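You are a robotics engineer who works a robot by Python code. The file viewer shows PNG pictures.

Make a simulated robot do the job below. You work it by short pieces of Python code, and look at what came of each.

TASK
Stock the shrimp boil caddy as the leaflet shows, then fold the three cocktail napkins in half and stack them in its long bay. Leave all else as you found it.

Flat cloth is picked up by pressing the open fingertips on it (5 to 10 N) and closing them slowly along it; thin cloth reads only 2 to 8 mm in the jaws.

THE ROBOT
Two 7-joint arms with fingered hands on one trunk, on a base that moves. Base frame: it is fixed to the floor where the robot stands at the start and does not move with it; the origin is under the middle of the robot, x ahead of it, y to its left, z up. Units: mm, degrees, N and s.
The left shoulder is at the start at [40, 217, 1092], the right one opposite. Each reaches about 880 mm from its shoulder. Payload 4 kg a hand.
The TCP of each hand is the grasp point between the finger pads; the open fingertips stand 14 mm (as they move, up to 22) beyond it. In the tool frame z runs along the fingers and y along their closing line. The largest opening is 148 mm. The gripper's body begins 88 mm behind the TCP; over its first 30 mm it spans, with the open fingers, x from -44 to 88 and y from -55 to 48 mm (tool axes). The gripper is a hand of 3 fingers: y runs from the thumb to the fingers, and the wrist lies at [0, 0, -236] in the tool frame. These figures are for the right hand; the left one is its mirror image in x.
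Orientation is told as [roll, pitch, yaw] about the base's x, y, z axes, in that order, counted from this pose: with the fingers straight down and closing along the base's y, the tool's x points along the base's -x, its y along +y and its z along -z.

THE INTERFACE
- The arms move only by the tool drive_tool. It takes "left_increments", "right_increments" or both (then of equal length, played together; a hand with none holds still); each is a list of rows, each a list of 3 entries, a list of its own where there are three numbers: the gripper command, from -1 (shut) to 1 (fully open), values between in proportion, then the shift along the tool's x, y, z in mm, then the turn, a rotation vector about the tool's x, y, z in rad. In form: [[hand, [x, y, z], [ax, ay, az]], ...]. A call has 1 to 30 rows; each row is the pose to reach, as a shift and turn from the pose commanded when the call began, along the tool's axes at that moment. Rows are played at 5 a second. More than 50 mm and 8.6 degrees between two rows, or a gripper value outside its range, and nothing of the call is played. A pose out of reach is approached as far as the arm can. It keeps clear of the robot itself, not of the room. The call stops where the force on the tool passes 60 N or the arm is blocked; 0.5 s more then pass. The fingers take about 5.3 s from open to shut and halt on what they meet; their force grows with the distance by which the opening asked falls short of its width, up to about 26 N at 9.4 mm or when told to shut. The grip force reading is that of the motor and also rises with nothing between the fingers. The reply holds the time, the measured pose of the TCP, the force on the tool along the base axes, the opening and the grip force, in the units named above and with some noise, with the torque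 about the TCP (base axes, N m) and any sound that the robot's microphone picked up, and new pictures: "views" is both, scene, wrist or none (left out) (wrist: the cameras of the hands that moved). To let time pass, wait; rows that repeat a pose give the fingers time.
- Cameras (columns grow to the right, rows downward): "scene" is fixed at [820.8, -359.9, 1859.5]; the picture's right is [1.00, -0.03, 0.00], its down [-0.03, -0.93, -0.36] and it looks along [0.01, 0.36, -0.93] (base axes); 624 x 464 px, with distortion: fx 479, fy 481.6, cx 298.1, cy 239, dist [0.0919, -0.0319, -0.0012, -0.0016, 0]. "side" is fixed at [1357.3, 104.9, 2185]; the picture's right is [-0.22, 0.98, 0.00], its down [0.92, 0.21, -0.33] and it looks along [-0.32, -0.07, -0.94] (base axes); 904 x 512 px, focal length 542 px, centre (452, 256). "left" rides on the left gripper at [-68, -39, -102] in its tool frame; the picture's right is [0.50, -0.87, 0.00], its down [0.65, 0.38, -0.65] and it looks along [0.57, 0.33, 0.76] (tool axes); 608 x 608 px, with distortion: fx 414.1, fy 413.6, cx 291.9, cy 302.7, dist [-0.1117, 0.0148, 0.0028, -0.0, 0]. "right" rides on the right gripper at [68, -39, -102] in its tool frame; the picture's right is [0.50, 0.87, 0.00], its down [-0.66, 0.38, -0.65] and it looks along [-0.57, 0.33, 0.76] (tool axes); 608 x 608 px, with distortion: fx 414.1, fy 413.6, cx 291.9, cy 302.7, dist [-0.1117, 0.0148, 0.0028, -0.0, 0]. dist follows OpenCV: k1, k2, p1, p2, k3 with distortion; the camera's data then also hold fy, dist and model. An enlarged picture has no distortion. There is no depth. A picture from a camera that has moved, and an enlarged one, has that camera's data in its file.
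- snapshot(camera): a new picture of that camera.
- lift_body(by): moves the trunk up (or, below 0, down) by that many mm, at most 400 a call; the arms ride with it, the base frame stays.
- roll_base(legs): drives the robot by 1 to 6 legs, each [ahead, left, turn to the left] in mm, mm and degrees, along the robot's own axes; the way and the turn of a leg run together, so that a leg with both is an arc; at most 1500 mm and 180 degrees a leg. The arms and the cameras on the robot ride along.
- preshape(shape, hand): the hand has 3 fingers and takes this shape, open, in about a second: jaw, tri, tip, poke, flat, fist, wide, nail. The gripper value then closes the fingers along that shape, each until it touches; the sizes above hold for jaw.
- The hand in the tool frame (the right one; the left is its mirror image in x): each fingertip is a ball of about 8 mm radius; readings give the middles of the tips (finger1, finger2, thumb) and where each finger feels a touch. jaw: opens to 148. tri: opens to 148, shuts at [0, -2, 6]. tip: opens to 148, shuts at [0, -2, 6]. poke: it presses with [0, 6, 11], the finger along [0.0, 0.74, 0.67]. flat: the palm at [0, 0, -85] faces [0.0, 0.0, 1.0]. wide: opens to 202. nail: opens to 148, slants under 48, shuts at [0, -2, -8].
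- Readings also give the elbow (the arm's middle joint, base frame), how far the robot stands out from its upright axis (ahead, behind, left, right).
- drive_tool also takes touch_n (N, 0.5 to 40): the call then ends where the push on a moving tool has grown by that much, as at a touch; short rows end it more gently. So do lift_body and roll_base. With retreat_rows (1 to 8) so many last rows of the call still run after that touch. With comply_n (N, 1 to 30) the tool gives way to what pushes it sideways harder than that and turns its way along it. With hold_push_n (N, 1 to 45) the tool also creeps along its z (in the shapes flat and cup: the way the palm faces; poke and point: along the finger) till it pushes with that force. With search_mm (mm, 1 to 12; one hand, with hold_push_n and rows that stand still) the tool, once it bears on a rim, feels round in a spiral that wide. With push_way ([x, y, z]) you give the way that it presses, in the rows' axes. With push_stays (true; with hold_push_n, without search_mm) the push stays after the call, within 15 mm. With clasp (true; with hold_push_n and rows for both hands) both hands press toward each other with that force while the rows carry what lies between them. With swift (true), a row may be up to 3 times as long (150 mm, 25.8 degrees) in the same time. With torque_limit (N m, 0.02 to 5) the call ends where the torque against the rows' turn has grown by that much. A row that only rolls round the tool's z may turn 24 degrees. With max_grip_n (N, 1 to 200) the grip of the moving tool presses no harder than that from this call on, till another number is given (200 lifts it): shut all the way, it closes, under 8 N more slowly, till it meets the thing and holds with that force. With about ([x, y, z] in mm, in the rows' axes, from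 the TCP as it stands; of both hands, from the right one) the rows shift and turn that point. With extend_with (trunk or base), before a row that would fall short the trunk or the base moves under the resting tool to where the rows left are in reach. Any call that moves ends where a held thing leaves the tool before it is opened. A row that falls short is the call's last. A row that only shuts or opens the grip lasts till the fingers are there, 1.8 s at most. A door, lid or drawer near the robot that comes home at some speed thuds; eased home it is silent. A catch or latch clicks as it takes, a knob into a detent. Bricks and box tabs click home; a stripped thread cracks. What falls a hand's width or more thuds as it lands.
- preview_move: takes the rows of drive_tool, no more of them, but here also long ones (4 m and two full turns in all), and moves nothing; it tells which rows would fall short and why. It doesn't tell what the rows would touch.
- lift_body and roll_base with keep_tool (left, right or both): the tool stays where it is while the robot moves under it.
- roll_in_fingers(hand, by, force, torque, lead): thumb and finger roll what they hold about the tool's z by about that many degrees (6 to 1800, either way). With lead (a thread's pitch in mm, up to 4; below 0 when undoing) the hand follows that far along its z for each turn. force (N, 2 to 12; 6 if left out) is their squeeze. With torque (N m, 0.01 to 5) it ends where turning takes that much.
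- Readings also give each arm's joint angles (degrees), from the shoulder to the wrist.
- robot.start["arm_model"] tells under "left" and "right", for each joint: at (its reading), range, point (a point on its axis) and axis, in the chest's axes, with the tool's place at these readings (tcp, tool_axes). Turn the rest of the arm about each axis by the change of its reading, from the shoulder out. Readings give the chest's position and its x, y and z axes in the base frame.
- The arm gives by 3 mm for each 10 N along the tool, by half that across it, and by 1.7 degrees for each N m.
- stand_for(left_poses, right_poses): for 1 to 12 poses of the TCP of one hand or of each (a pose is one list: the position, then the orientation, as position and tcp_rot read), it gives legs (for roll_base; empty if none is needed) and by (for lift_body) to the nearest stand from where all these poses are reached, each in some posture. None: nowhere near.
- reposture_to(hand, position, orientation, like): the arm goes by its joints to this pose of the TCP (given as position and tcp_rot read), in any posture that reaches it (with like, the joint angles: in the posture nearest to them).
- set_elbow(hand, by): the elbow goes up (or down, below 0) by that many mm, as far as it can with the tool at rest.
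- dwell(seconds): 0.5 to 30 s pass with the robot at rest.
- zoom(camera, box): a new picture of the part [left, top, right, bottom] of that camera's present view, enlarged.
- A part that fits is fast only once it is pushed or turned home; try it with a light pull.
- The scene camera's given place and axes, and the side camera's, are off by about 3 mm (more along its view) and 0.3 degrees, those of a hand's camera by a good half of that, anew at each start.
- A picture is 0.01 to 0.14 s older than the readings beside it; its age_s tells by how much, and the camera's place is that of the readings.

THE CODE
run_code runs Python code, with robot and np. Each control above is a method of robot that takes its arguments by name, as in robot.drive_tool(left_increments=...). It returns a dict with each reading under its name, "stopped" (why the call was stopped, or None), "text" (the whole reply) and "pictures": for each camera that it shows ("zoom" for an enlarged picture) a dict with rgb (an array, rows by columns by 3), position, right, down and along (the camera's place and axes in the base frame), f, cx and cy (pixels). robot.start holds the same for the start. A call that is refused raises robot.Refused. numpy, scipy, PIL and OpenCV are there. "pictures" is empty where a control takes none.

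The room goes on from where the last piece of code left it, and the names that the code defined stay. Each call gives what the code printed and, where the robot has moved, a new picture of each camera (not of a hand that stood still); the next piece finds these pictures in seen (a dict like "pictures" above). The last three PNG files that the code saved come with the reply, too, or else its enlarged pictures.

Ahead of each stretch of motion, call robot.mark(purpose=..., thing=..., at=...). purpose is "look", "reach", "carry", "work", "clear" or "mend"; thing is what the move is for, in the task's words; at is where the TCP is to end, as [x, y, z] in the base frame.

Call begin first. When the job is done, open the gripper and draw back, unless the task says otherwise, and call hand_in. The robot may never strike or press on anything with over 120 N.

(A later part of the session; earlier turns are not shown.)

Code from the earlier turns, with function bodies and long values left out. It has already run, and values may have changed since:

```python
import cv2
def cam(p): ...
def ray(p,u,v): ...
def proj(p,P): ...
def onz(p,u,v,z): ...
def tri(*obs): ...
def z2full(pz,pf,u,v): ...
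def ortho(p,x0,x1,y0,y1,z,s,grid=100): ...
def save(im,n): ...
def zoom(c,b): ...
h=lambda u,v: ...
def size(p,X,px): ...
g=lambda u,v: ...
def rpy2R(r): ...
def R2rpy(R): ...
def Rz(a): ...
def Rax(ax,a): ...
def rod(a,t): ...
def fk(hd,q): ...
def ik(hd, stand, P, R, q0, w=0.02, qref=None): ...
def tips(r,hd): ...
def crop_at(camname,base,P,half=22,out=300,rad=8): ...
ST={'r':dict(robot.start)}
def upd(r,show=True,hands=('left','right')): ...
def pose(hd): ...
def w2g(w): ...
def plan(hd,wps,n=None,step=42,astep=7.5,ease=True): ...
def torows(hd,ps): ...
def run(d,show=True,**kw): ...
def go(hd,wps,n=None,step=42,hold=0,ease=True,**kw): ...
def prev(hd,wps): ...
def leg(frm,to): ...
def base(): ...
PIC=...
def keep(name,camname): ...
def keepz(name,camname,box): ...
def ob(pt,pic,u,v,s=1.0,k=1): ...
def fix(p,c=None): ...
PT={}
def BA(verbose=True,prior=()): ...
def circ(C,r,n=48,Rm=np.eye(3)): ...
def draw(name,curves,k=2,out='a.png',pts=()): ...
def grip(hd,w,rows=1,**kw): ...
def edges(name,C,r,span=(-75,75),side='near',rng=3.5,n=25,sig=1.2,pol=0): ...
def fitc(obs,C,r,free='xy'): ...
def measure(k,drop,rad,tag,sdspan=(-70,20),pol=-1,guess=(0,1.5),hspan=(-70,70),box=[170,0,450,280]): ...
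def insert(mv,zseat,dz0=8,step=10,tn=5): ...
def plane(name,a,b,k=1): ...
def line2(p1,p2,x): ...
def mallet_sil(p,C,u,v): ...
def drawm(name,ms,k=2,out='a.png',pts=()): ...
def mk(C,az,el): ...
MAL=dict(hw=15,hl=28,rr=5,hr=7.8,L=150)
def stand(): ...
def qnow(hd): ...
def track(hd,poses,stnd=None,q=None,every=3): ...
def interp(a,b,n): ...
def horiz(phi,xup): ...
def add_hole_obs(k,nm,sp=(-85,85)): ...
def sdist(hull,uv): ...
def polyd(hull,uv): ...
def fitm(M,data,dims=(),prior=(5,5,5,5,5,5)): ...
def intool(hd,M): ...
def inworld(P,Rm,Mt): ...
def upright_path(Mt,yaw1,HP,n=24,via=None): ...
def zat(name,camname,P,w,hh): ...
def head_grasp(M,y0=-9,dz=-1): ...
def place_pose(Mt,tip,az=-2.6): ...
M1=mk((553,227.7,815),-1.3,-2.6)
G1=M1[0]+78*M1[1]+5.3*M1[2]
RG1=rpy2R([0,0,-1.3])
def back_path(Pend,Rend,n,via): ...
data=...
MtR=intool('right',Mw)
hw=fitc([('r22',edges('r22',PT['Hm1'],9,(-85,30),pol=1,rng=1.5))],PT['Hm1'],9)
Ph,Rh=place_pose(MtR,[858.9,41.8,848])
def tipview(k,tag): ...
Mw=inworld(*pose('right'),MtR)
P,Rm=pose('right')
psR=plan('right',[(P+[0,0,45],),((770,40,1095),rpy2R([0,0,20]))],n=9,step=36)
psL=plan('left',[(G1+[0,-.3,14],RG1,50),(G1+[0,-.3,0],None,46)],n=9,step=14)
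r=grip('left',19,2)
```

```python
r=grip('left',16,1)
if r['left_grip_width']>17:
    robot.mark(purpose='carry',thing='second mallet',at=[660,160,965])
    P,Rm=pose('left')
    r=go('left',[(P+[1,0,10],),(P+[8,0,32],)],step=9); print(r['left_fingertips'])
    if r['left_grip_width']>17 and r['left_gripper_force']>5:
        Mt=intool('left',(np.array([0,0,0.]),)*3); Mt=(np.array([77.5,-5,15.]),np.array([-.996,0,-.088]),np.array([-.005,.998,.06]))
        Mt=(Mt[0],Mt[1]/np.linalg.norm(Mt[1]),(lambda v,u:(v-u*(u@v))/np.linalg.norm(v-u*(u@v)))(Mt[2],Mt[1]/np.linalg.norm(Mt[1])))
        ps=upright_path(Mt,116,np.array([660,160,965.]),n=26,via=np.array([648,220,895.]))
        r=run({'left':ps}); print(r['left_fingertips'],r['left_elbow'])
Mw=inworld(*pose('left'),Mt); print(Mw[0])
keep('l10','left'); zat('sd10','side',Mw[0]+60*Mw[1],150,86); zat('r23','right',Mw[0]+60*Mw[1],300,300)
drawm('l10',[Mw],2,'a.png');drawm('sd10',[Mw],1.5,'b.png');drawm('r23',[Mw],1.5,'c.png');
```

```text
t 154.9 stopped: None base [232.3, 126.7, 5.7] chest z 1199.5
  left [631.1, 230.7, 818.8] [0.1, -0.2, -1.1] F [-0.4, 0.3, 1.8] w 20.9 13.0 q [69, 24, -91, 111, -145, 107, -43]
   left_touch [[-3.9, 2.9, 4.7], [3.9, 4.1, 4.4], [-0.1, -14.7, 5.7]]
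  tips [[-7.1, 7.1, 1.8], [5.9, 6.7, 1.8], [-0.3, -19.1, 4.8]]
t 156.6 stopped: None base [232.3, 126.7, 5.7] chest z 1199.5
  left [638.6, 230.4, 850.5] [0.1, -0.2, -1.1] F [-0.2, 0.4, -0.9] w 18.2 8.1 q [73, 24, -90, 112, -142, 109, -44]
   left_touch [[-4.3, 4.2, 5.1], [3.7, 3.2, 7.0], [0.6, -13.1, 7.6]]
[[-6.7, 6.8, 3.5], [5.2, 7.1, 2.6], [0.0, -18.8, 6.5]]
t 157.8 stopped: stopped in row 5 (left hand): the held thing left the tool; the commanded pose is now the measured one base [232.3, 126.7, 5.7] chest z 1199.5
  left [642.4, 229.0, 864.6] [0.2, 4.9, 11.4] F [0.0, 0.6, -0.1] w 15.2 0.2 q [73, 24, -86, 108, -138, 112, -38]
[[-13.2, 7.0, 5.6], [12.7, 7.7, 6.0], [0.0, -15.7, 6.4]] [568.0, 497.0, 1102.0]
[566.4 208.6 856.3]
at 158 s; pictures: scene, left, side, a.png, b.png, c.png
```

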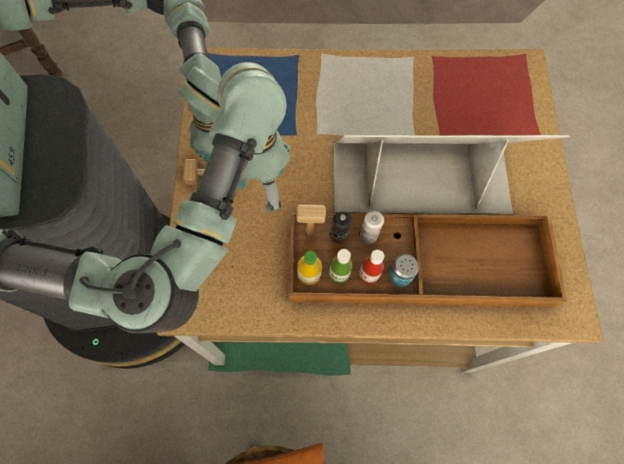

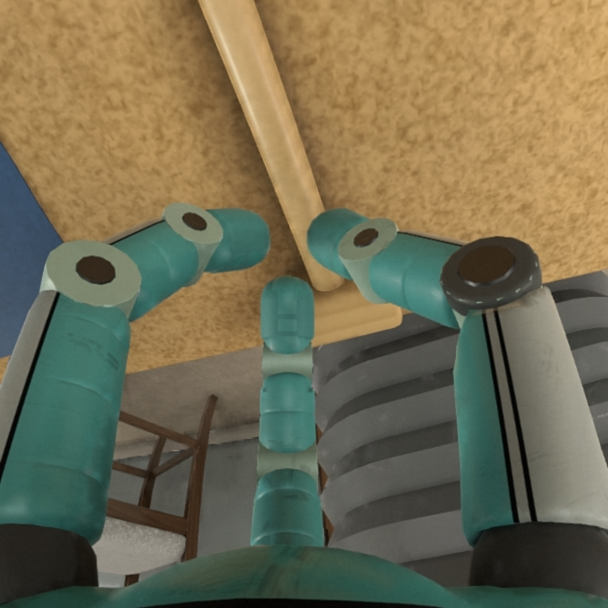

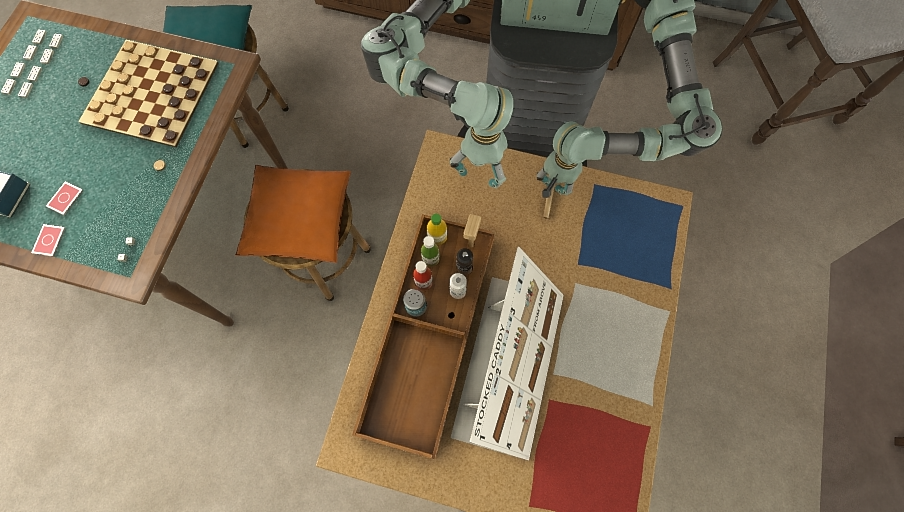

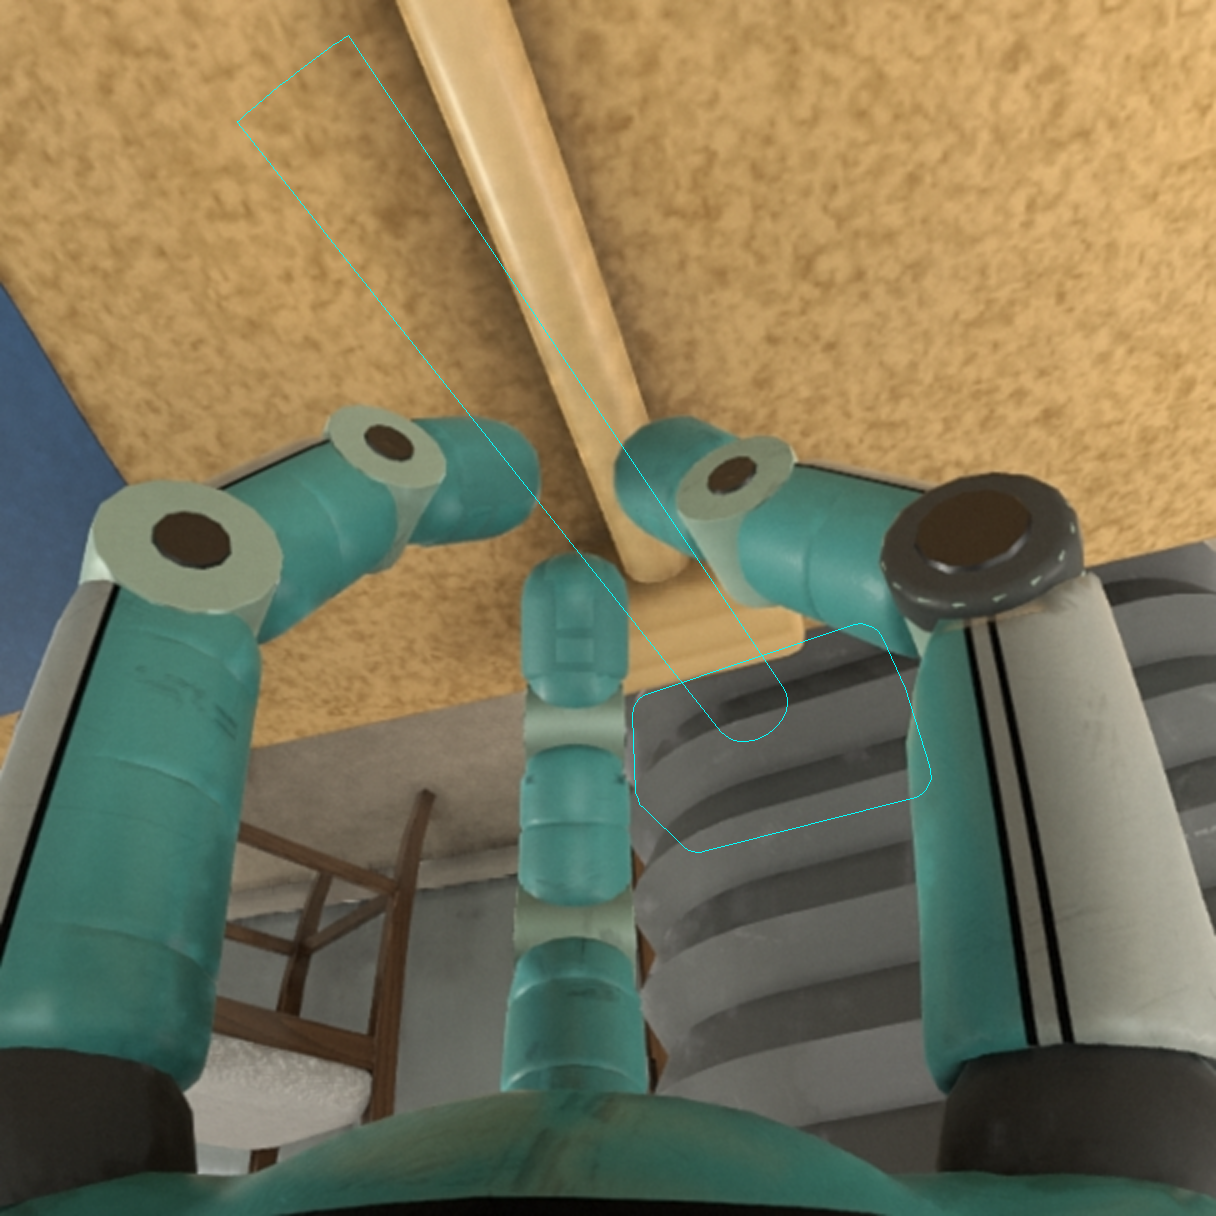

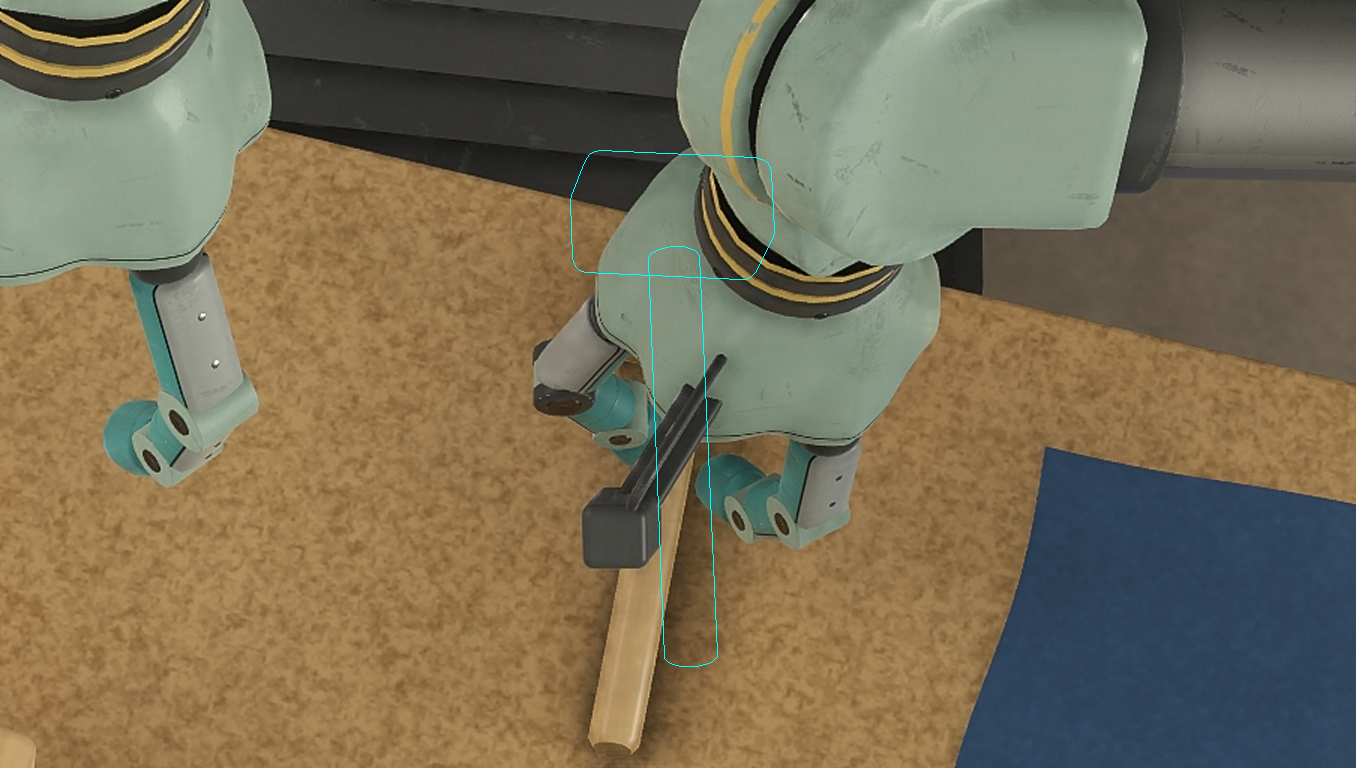

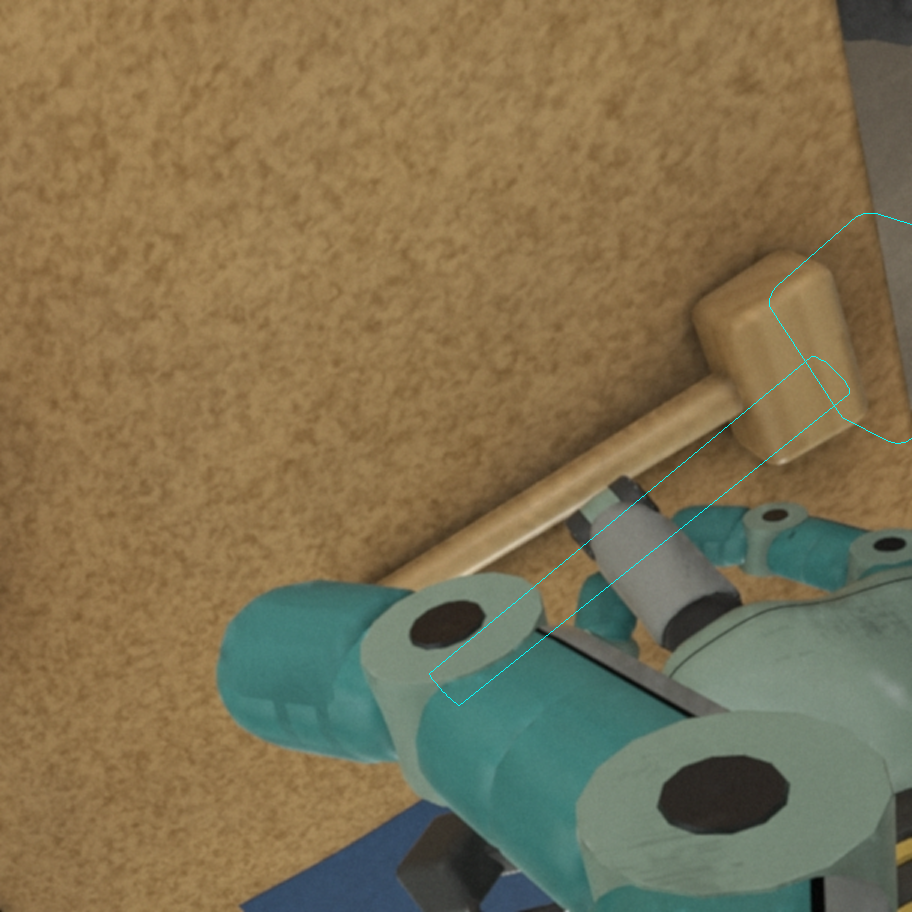

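```python
data=[('l10',2,1,[(398,5),(500,262),(600,510),(510,5),(575,195),(645,405),(655,583)]),
('l10',2,0,[(660,686),(760,663),(803,630)]),
('sd10',1.5,1,[(617,575),(592,720),(668,600),(643,730),(613,756)]),
('r23',1.5,1,[(420,560),(680,393),(490,562),(720,425)]),
('r23',1.5,0,[(735,277),(812,256),(850,345),(820,442),(705,355),(745,445)])]
M1=fitm(mk((573,225,815),-2,-2.6),data,prior=(10,10,1,3,1,10))
drawm('l10',[M1],1.5,'a.png');drawm('sd10',[M1],1,'b.png');drawm('r23',[M1],1.5,'c.png');
```

```text
C [575.7 224.1 815.5] u [ 0.9991  0.0009 -0.0435] v [-0.0023  0.9995 -0.0328] tip [724.8 224.3 809.1] {'hw': 15.1, 'hl': 29.1, 'rr': 5.0, 'hr': 7.8, 'L': 149.3} res 0.87
at 158 s; pictures: a.png, b.png, c.png
```

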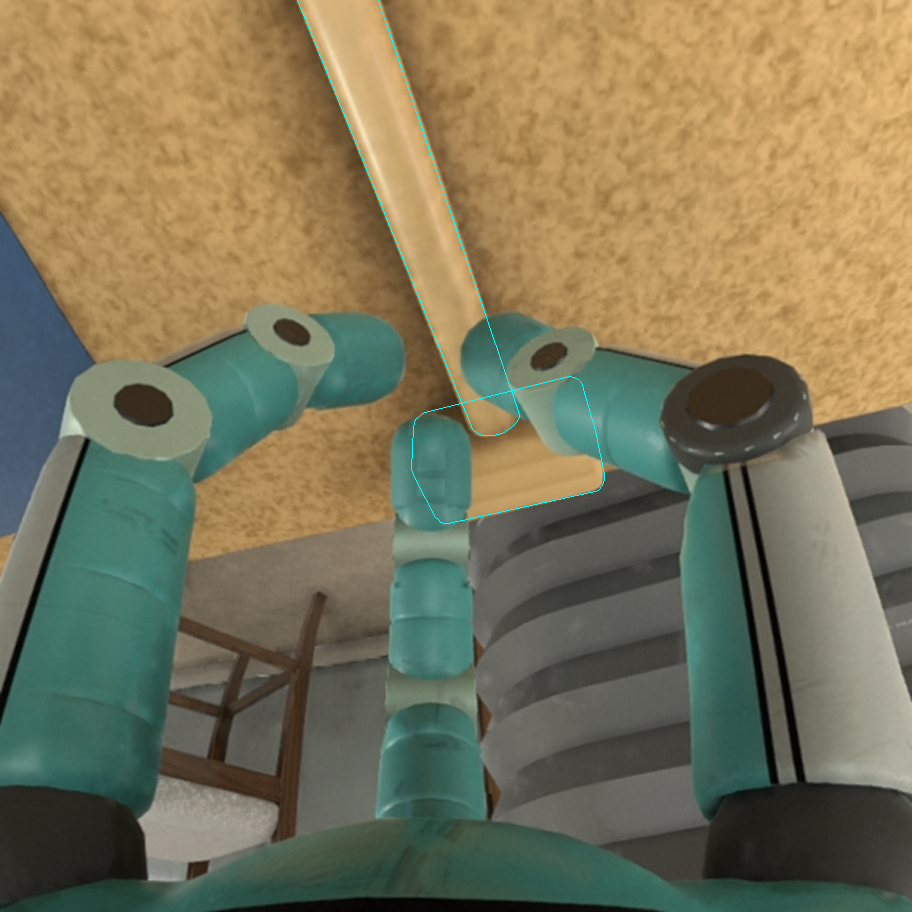

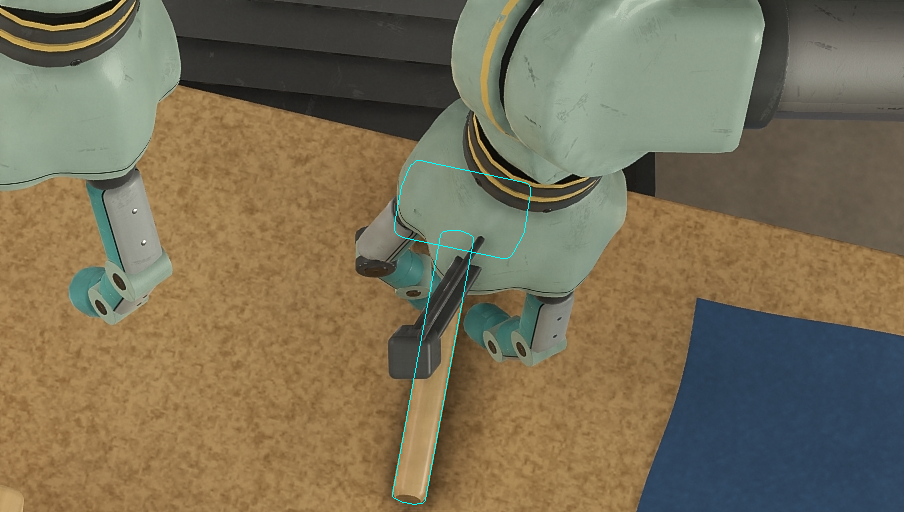

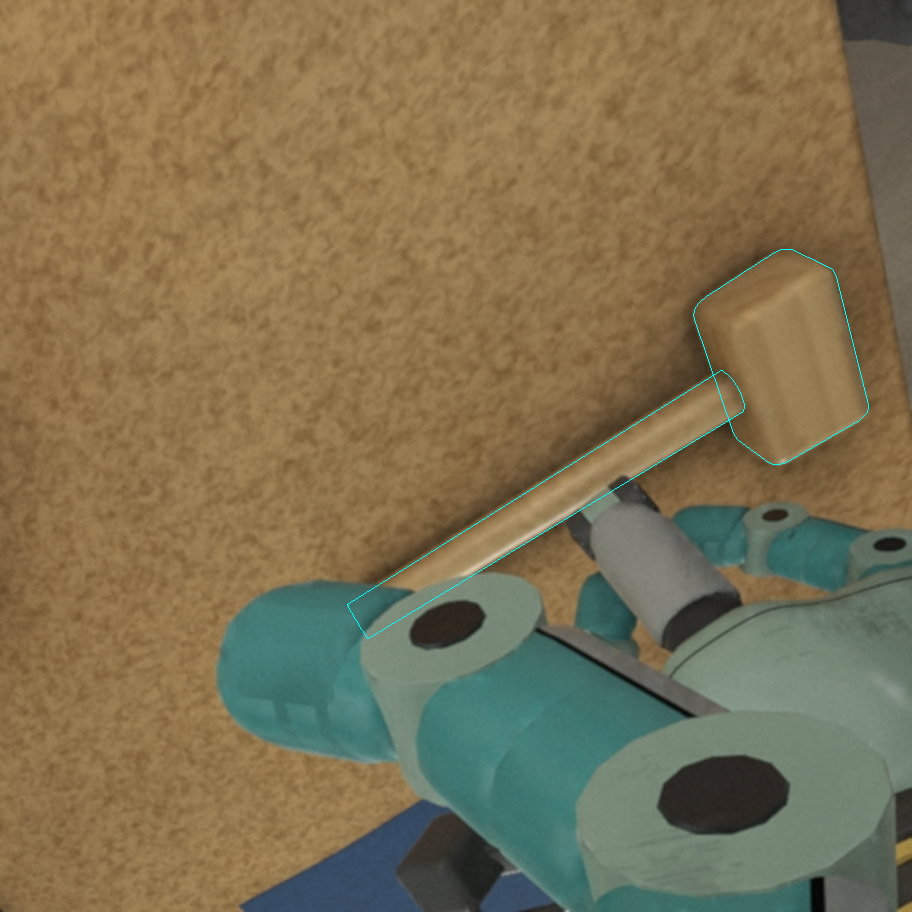

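```python
G1=M1[0]+71*M1[1]+np.array([0,5.3,0]); G1[2]=816.9; RG1=rpy2R([0,2.5,0]); print(G1)
robot.mark(purpose='mend',thing='second mallet',at=G1.round().tolist())
r=go('left',[(G1+[0,0,32],RG1,50),(G1+[0,0,12],None,50),(G1,None,46)],n=10,step=14,hold=1)
print(intool('left',(M1[0]+71*M1[1],M1[1],M1[2]))[0])
r=grip('left',19,2)
keep('l11','left'); drawm('l11',[M1],1.5,'a.png',pts=list(tips(ST['r'],'left')));
```

```text
[646.6 229.5 816.9]
t 160.4 stopped: None base [232.3, 126.7, 5.7] chest z 1199.5
  left [646.9, 229.2, 817.0] [-0.1, 2.3, 0.1] F [0.0, 0.1, 0.4] w 46.2 0.0 q [70, 23, -91, 105, -141, 105, -46]
[ 0.1 -5.   4.6]
t 162.0 stopped: None base [232.3, 126.7, 5.7] chest z 1199.5
  left [647.0, 229.3, 817.2] [-0.1, 2.3, 0.1] F [0.1, 0.3, 0.4] w 19.8 6.0 q [70, 23, -91, 105, -141, 105, -46]
   left_touch [[-4.0, 4.2, 3.2], [4.3, 3.3, 3.0], [0.6, -14.2, 5.2]]
  tips [[-6.1, 8.4, 2.2], [5.8, 8.1, 2.6], [0.0, -19.2, 6.6]]
at 162 s; pictures: scene, left, side, a.png
```

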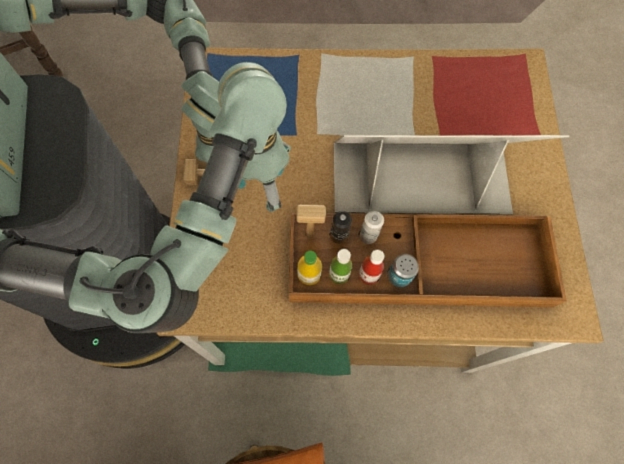

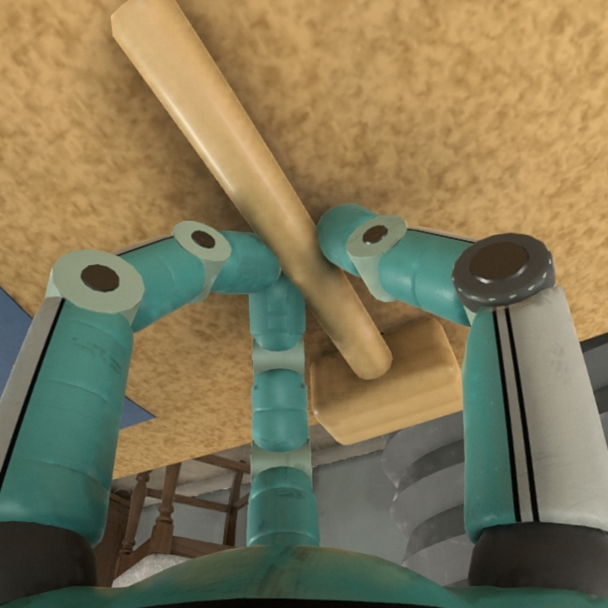

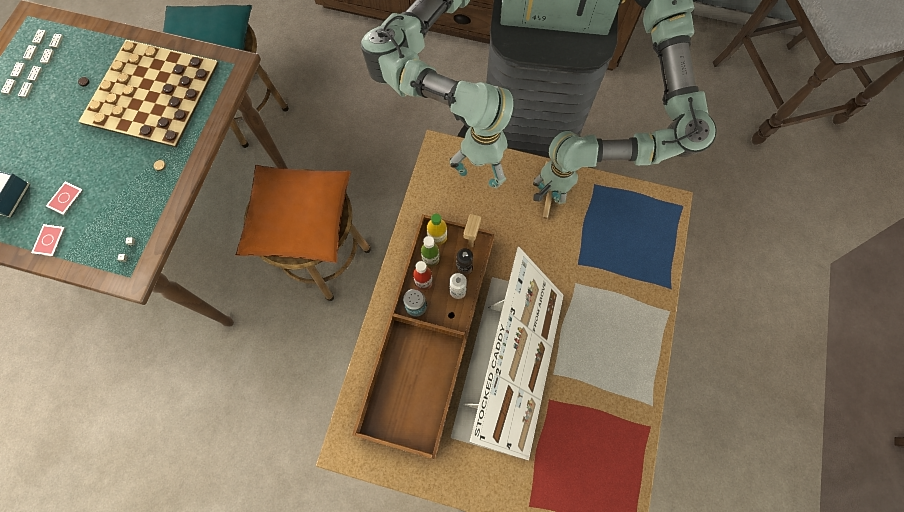

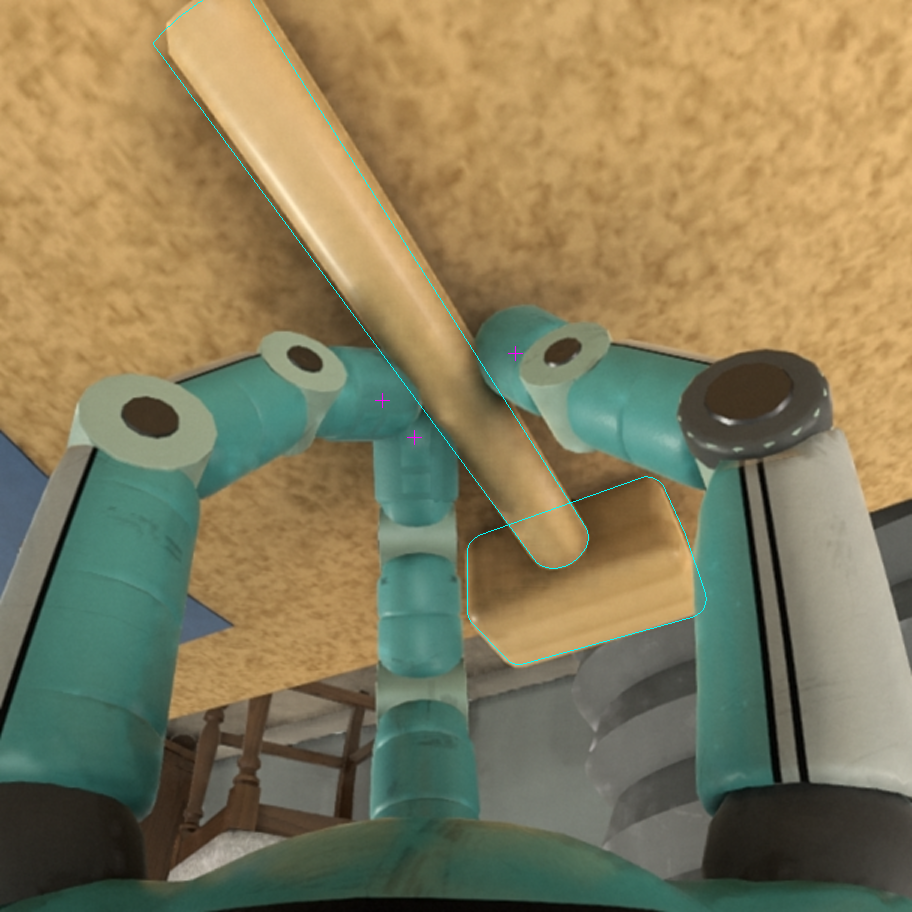

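```python
r=grip('left',16,1)
Mt0=intool('left',M1)
if r['left_grip_width']>18:
    robot.mark(purpose='carry',thing='second mallet',at=[660,160,965])
    P,Rm=pose('left')
    r=go('left',[(P+[0,0,10],),(P+[2,-2,28],)],step=9); print(r['left_fingertips'])
keep('l12','left'); drawm('l12',[inworld(*pose('left'),Mt0)],2,'a.png',pts=list(tips(ST['r'],'left')));
```

```text
t 162.8 stopped: None base [232.3, 126.7, 5.7] chest z 1199.5
  left [646.9, 229.3, 817.1] [-0.1, 2.3, 0.1] F [0.0, 0.4, 0.4] w 20.7 13.4 q [70, 23, -91, 105, -141, 105, -46]
   left_touch [[-3.8, 4.4, 2.5], [3.9, 3.4, 1.7], [-0.5, -14.2, 4.5]]
  tips [[-6.1, 8.4, 2.2], [5.8, 8.1, 2.6], [0.0, -19.2, 6.6]]
t 164.2 stopped: None base [232.3, 126.7, 5.7] chest z 1199.5
  left [649.0, 227.7, 845.1] [-0.1, 2.3, 0.1] F [0.0, 0.4, -0.6] w 20.7 12.9 q [73, 23, -90, 107, -139, 107, -46]
   left_touch [[-4.0, 4.0, 2.3], [4.4, 4.0, 2.0], [-0.5, -13.8, 5.7]]
[[-6.1, 8.4, 2.2], [5.8, 8.1, 2.6], [0.0, -19.2, 6.6]]
at 164 s; pictures: scene, left, side, a.png
```

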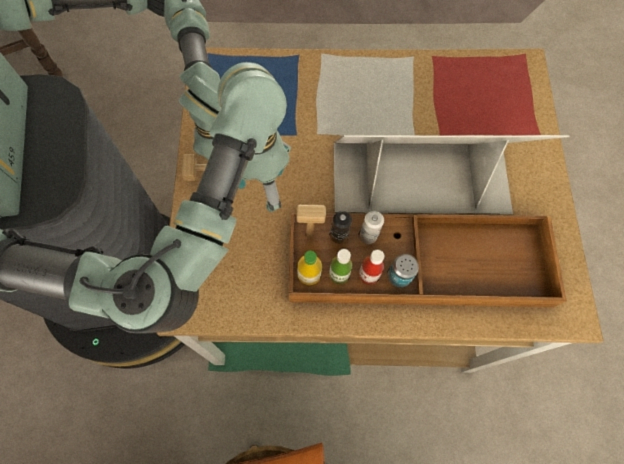

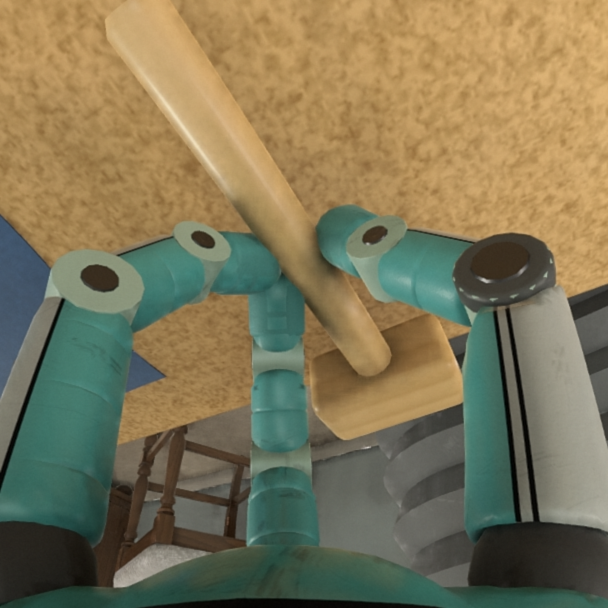

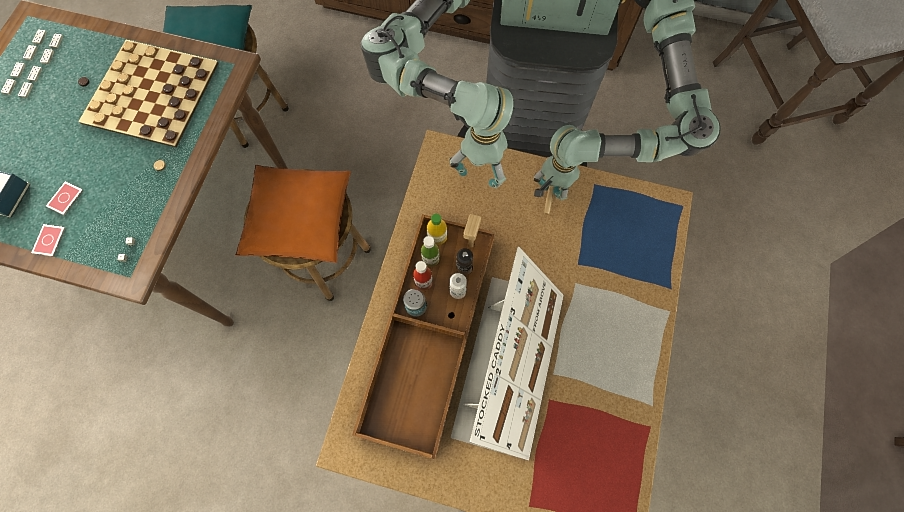

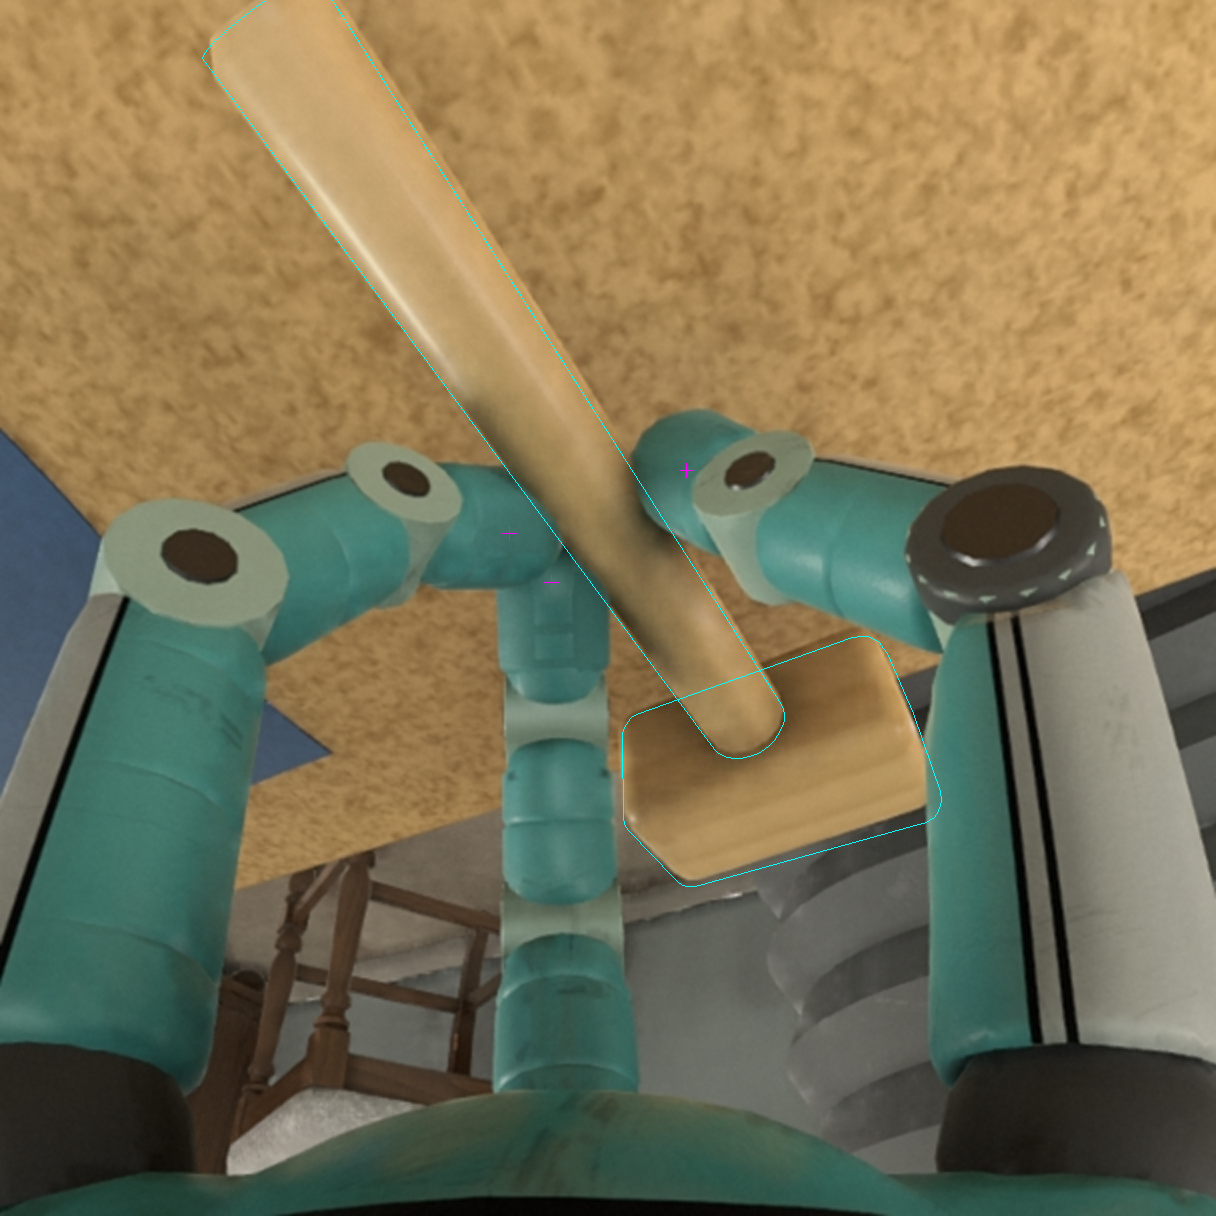

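```python
Q=Rax([0,1,0],-1.0); Mt=(Q@(Mt0[0]-[0,-5,4.6])+[0,-5,4.6],Q@Mt0[1],Q@Mt0[2]); print(Mt)
ps=upright_path(Mt,116,np.array([660,160,970.]),n=27,via=np.array([652,215,895.]))
r=run({'left':ps}); print(r['left_fingertips'],r['left_elbow'])
Mw=inworld(*pose('left'),Mt); print(Mw[0])
keep('l13','left'); zat('sd11','side',Mw[0]+60*Mw[1],150,86); zat('r24','right',Mw[0]+60*Mw[1],300,300)
drawm('l13',[Mw],2,'a.png');drawm('sd11',[Mw],1.5,'b.png');drawm('r24',[Mw],1.5,'c.png');
```

```text
(array([71.1, -5. ,  5.7]), array([-1., -0., -0.]), array([-0.,  1.,  0.]))
t 170.0 stopped: None base [232.3, 126.7, 5.7] chest z 1199.2
  left [660.3, 159.9, 969.6] [165.2, 89.3, -80.5] F [0.4, -1.4, 2.9] w 20.7 13.6 q [7, 14, -13, 118, -113, 66, 20]
   left_touch [[-3.5, 3.9, 2.1], [3.9, 4.5, 2.1], [0.1, -14.0, 4.6]]
[[-6.1, 8.4, 2.2], [5.8, 8.1, 2.6], [0.0, -19.2, 6.6]] [314.0, 432.0, 850.0]
[ 667.1  157.7 1040.8]
at 170 s; pictures: scene, left, side, a.png, b.png, c.png
```

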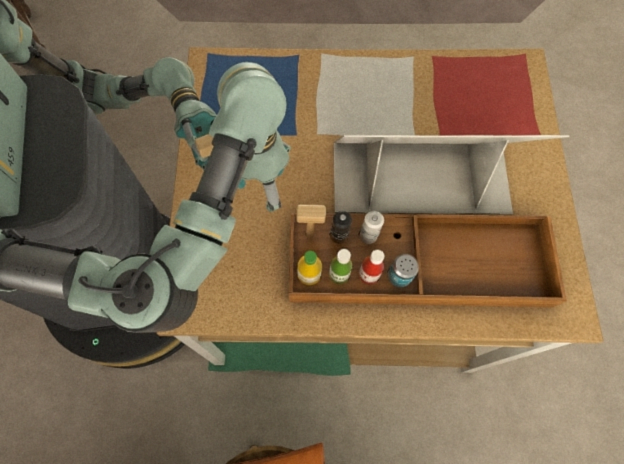

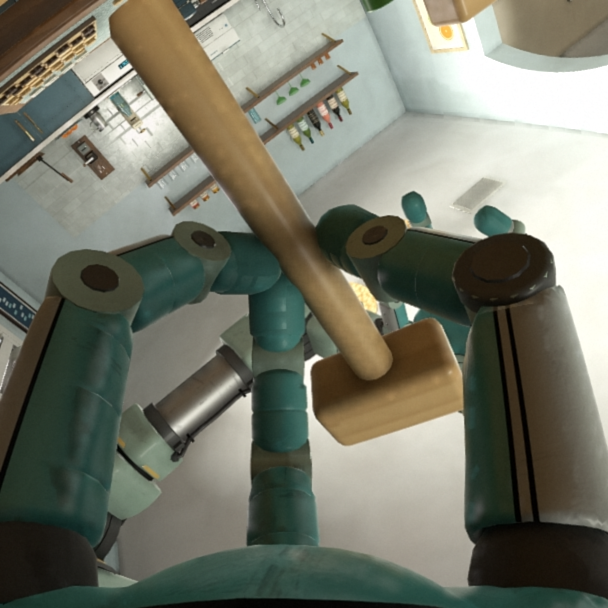

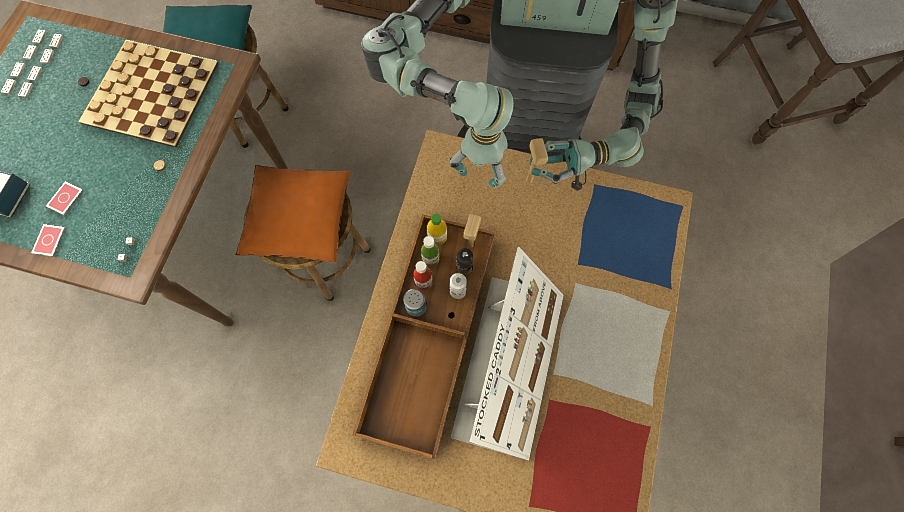

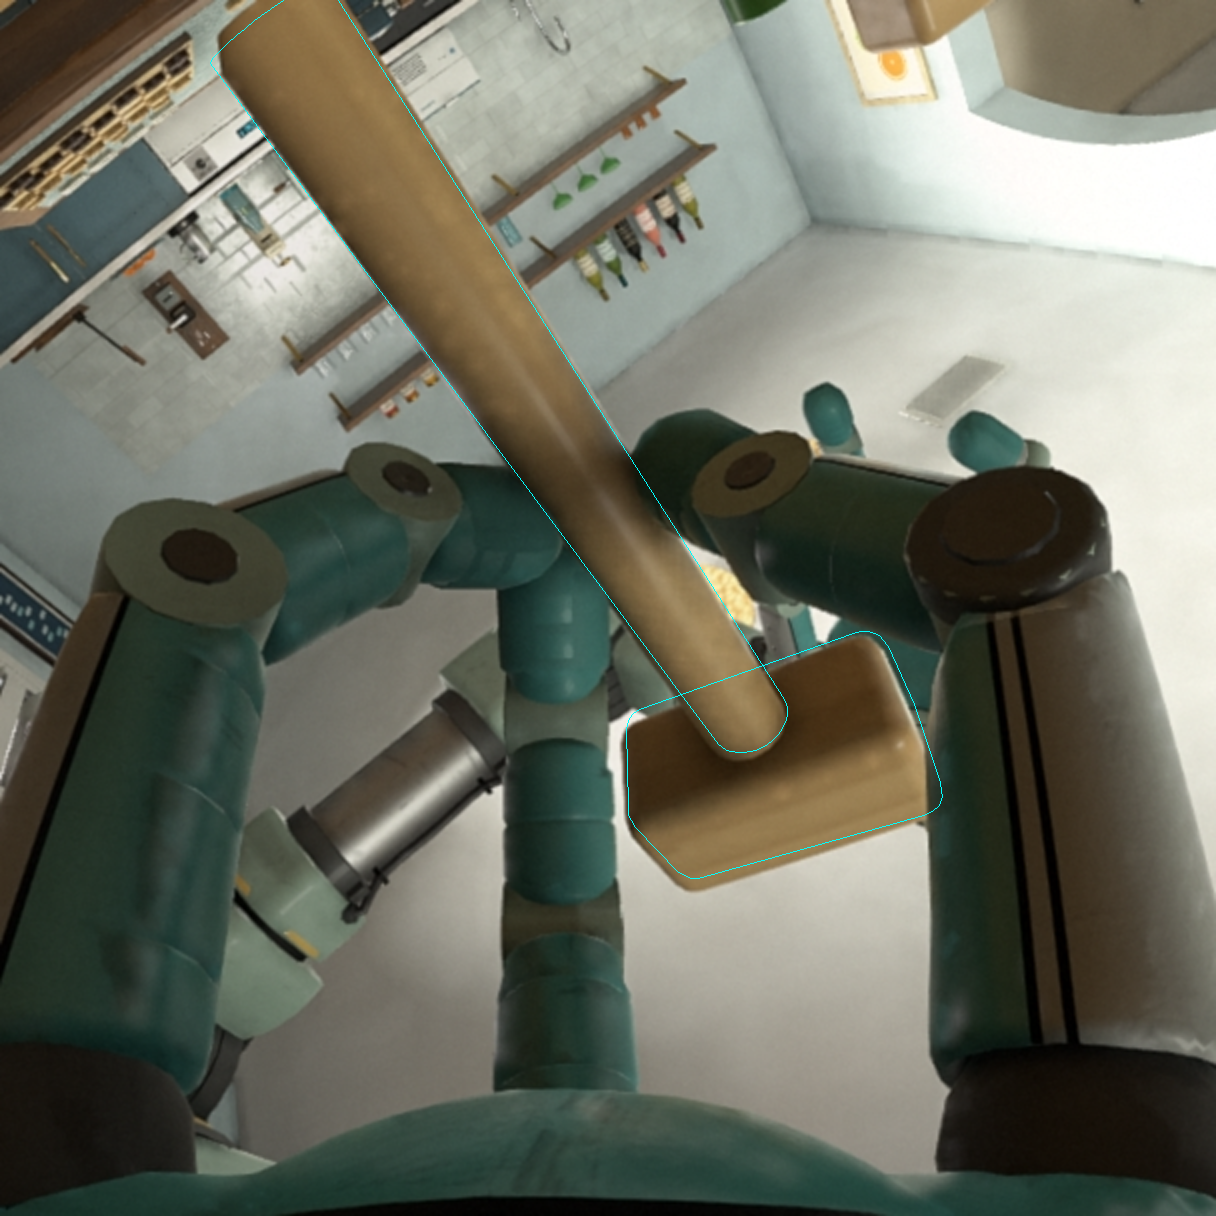

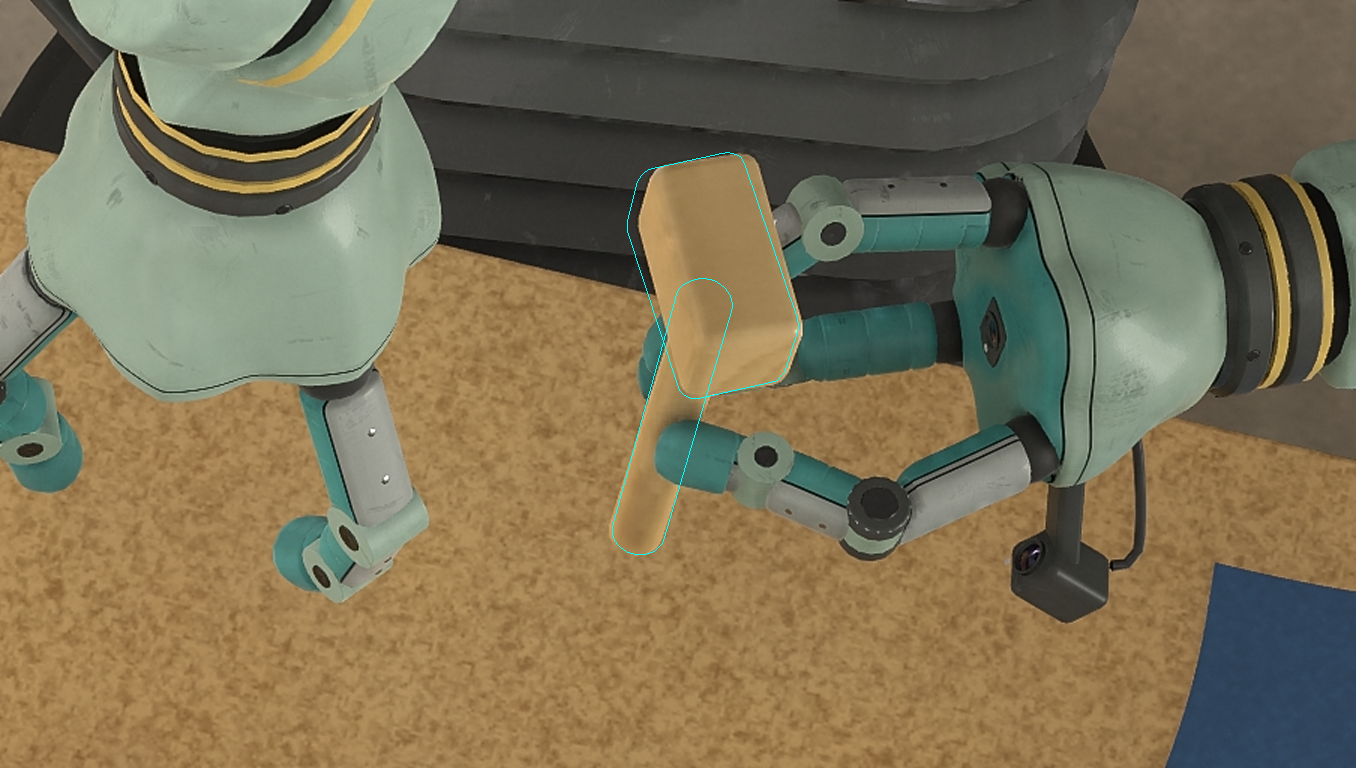

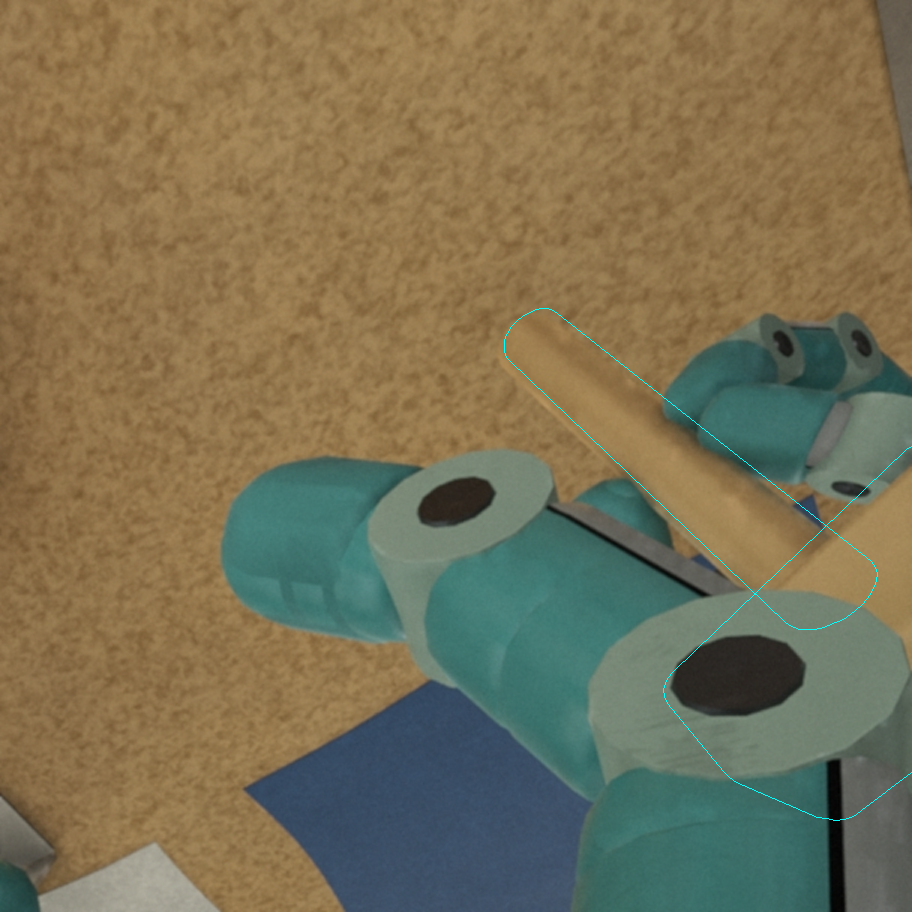

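```python
data=[('l13',2,1,[(226,78),(350,240),(500,445),(700,722),(345,2),(480,212),(590,385),(770,672),(240,20)]),
('l13',2,0,[(623,765),(655,860),(760,872),(870,842),(903,700),(815,648),(660,706)]),
('sd11',1.5,1,[(616,510),(640,425),(672,520),(638,553)]),
('sd11',1.5,0,[(690,161),(643,195),(652,280),(670,365),(745,390),(795,355),(772,210)]),
('r24',1.5,1,[(560,410),(700,545),(600,350),(800,513),(520,318)])]
Mw=fitm(Mw,data)
Pg,Rg=head_grasp(Mw,y0=-8,dz=0); print(Pg,R2rpy(Rg))
robot.mark(purpose='reach',thing='second mallet',at=Pg.round().tolist())
r=go('right',[((692,135,1100),Rg,64),(Pg-36*Rg[:,2],)],step=34,hold=1)
keepz('r25','right',[120,20,480,380]); drawm('r25',[Mw],2,'a.png',pts=list(tips(ST['r'],'right')));
```

```text
C [ 666.5  159.7 1040.1] u [ 0.0051 -0.0114 -0.9999] v [-0.9222 -0.3868 -0.0003] tip [667.3 158.  890.8] {'hw': 15.1, 'hl': 29.1, 'rr': 5.0, 'hr': 7.8, 'L': 149.3} res 1.13
[ 663.4  167.1 1046. ] [-0.7 -0.  22.8]
t 172.2 stopped: None base [232.3, 126.7, 5.7] chest z 1199.2
  right [663.2, 168.4, 1082.5] [-0.6, -0.1, 22.7] F [0.8, -0.6, 0.5] w 62.8 0.1 q [95, 12, -74, 101, -132, 135, 113]
   left_touch [[-4.4, 3.9, 1.0], [3.6, 3.5, 2.3], [-0.4, -13.9, 4.8]]
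at 172 s; pictures: scene, right, left, side, a.png
```

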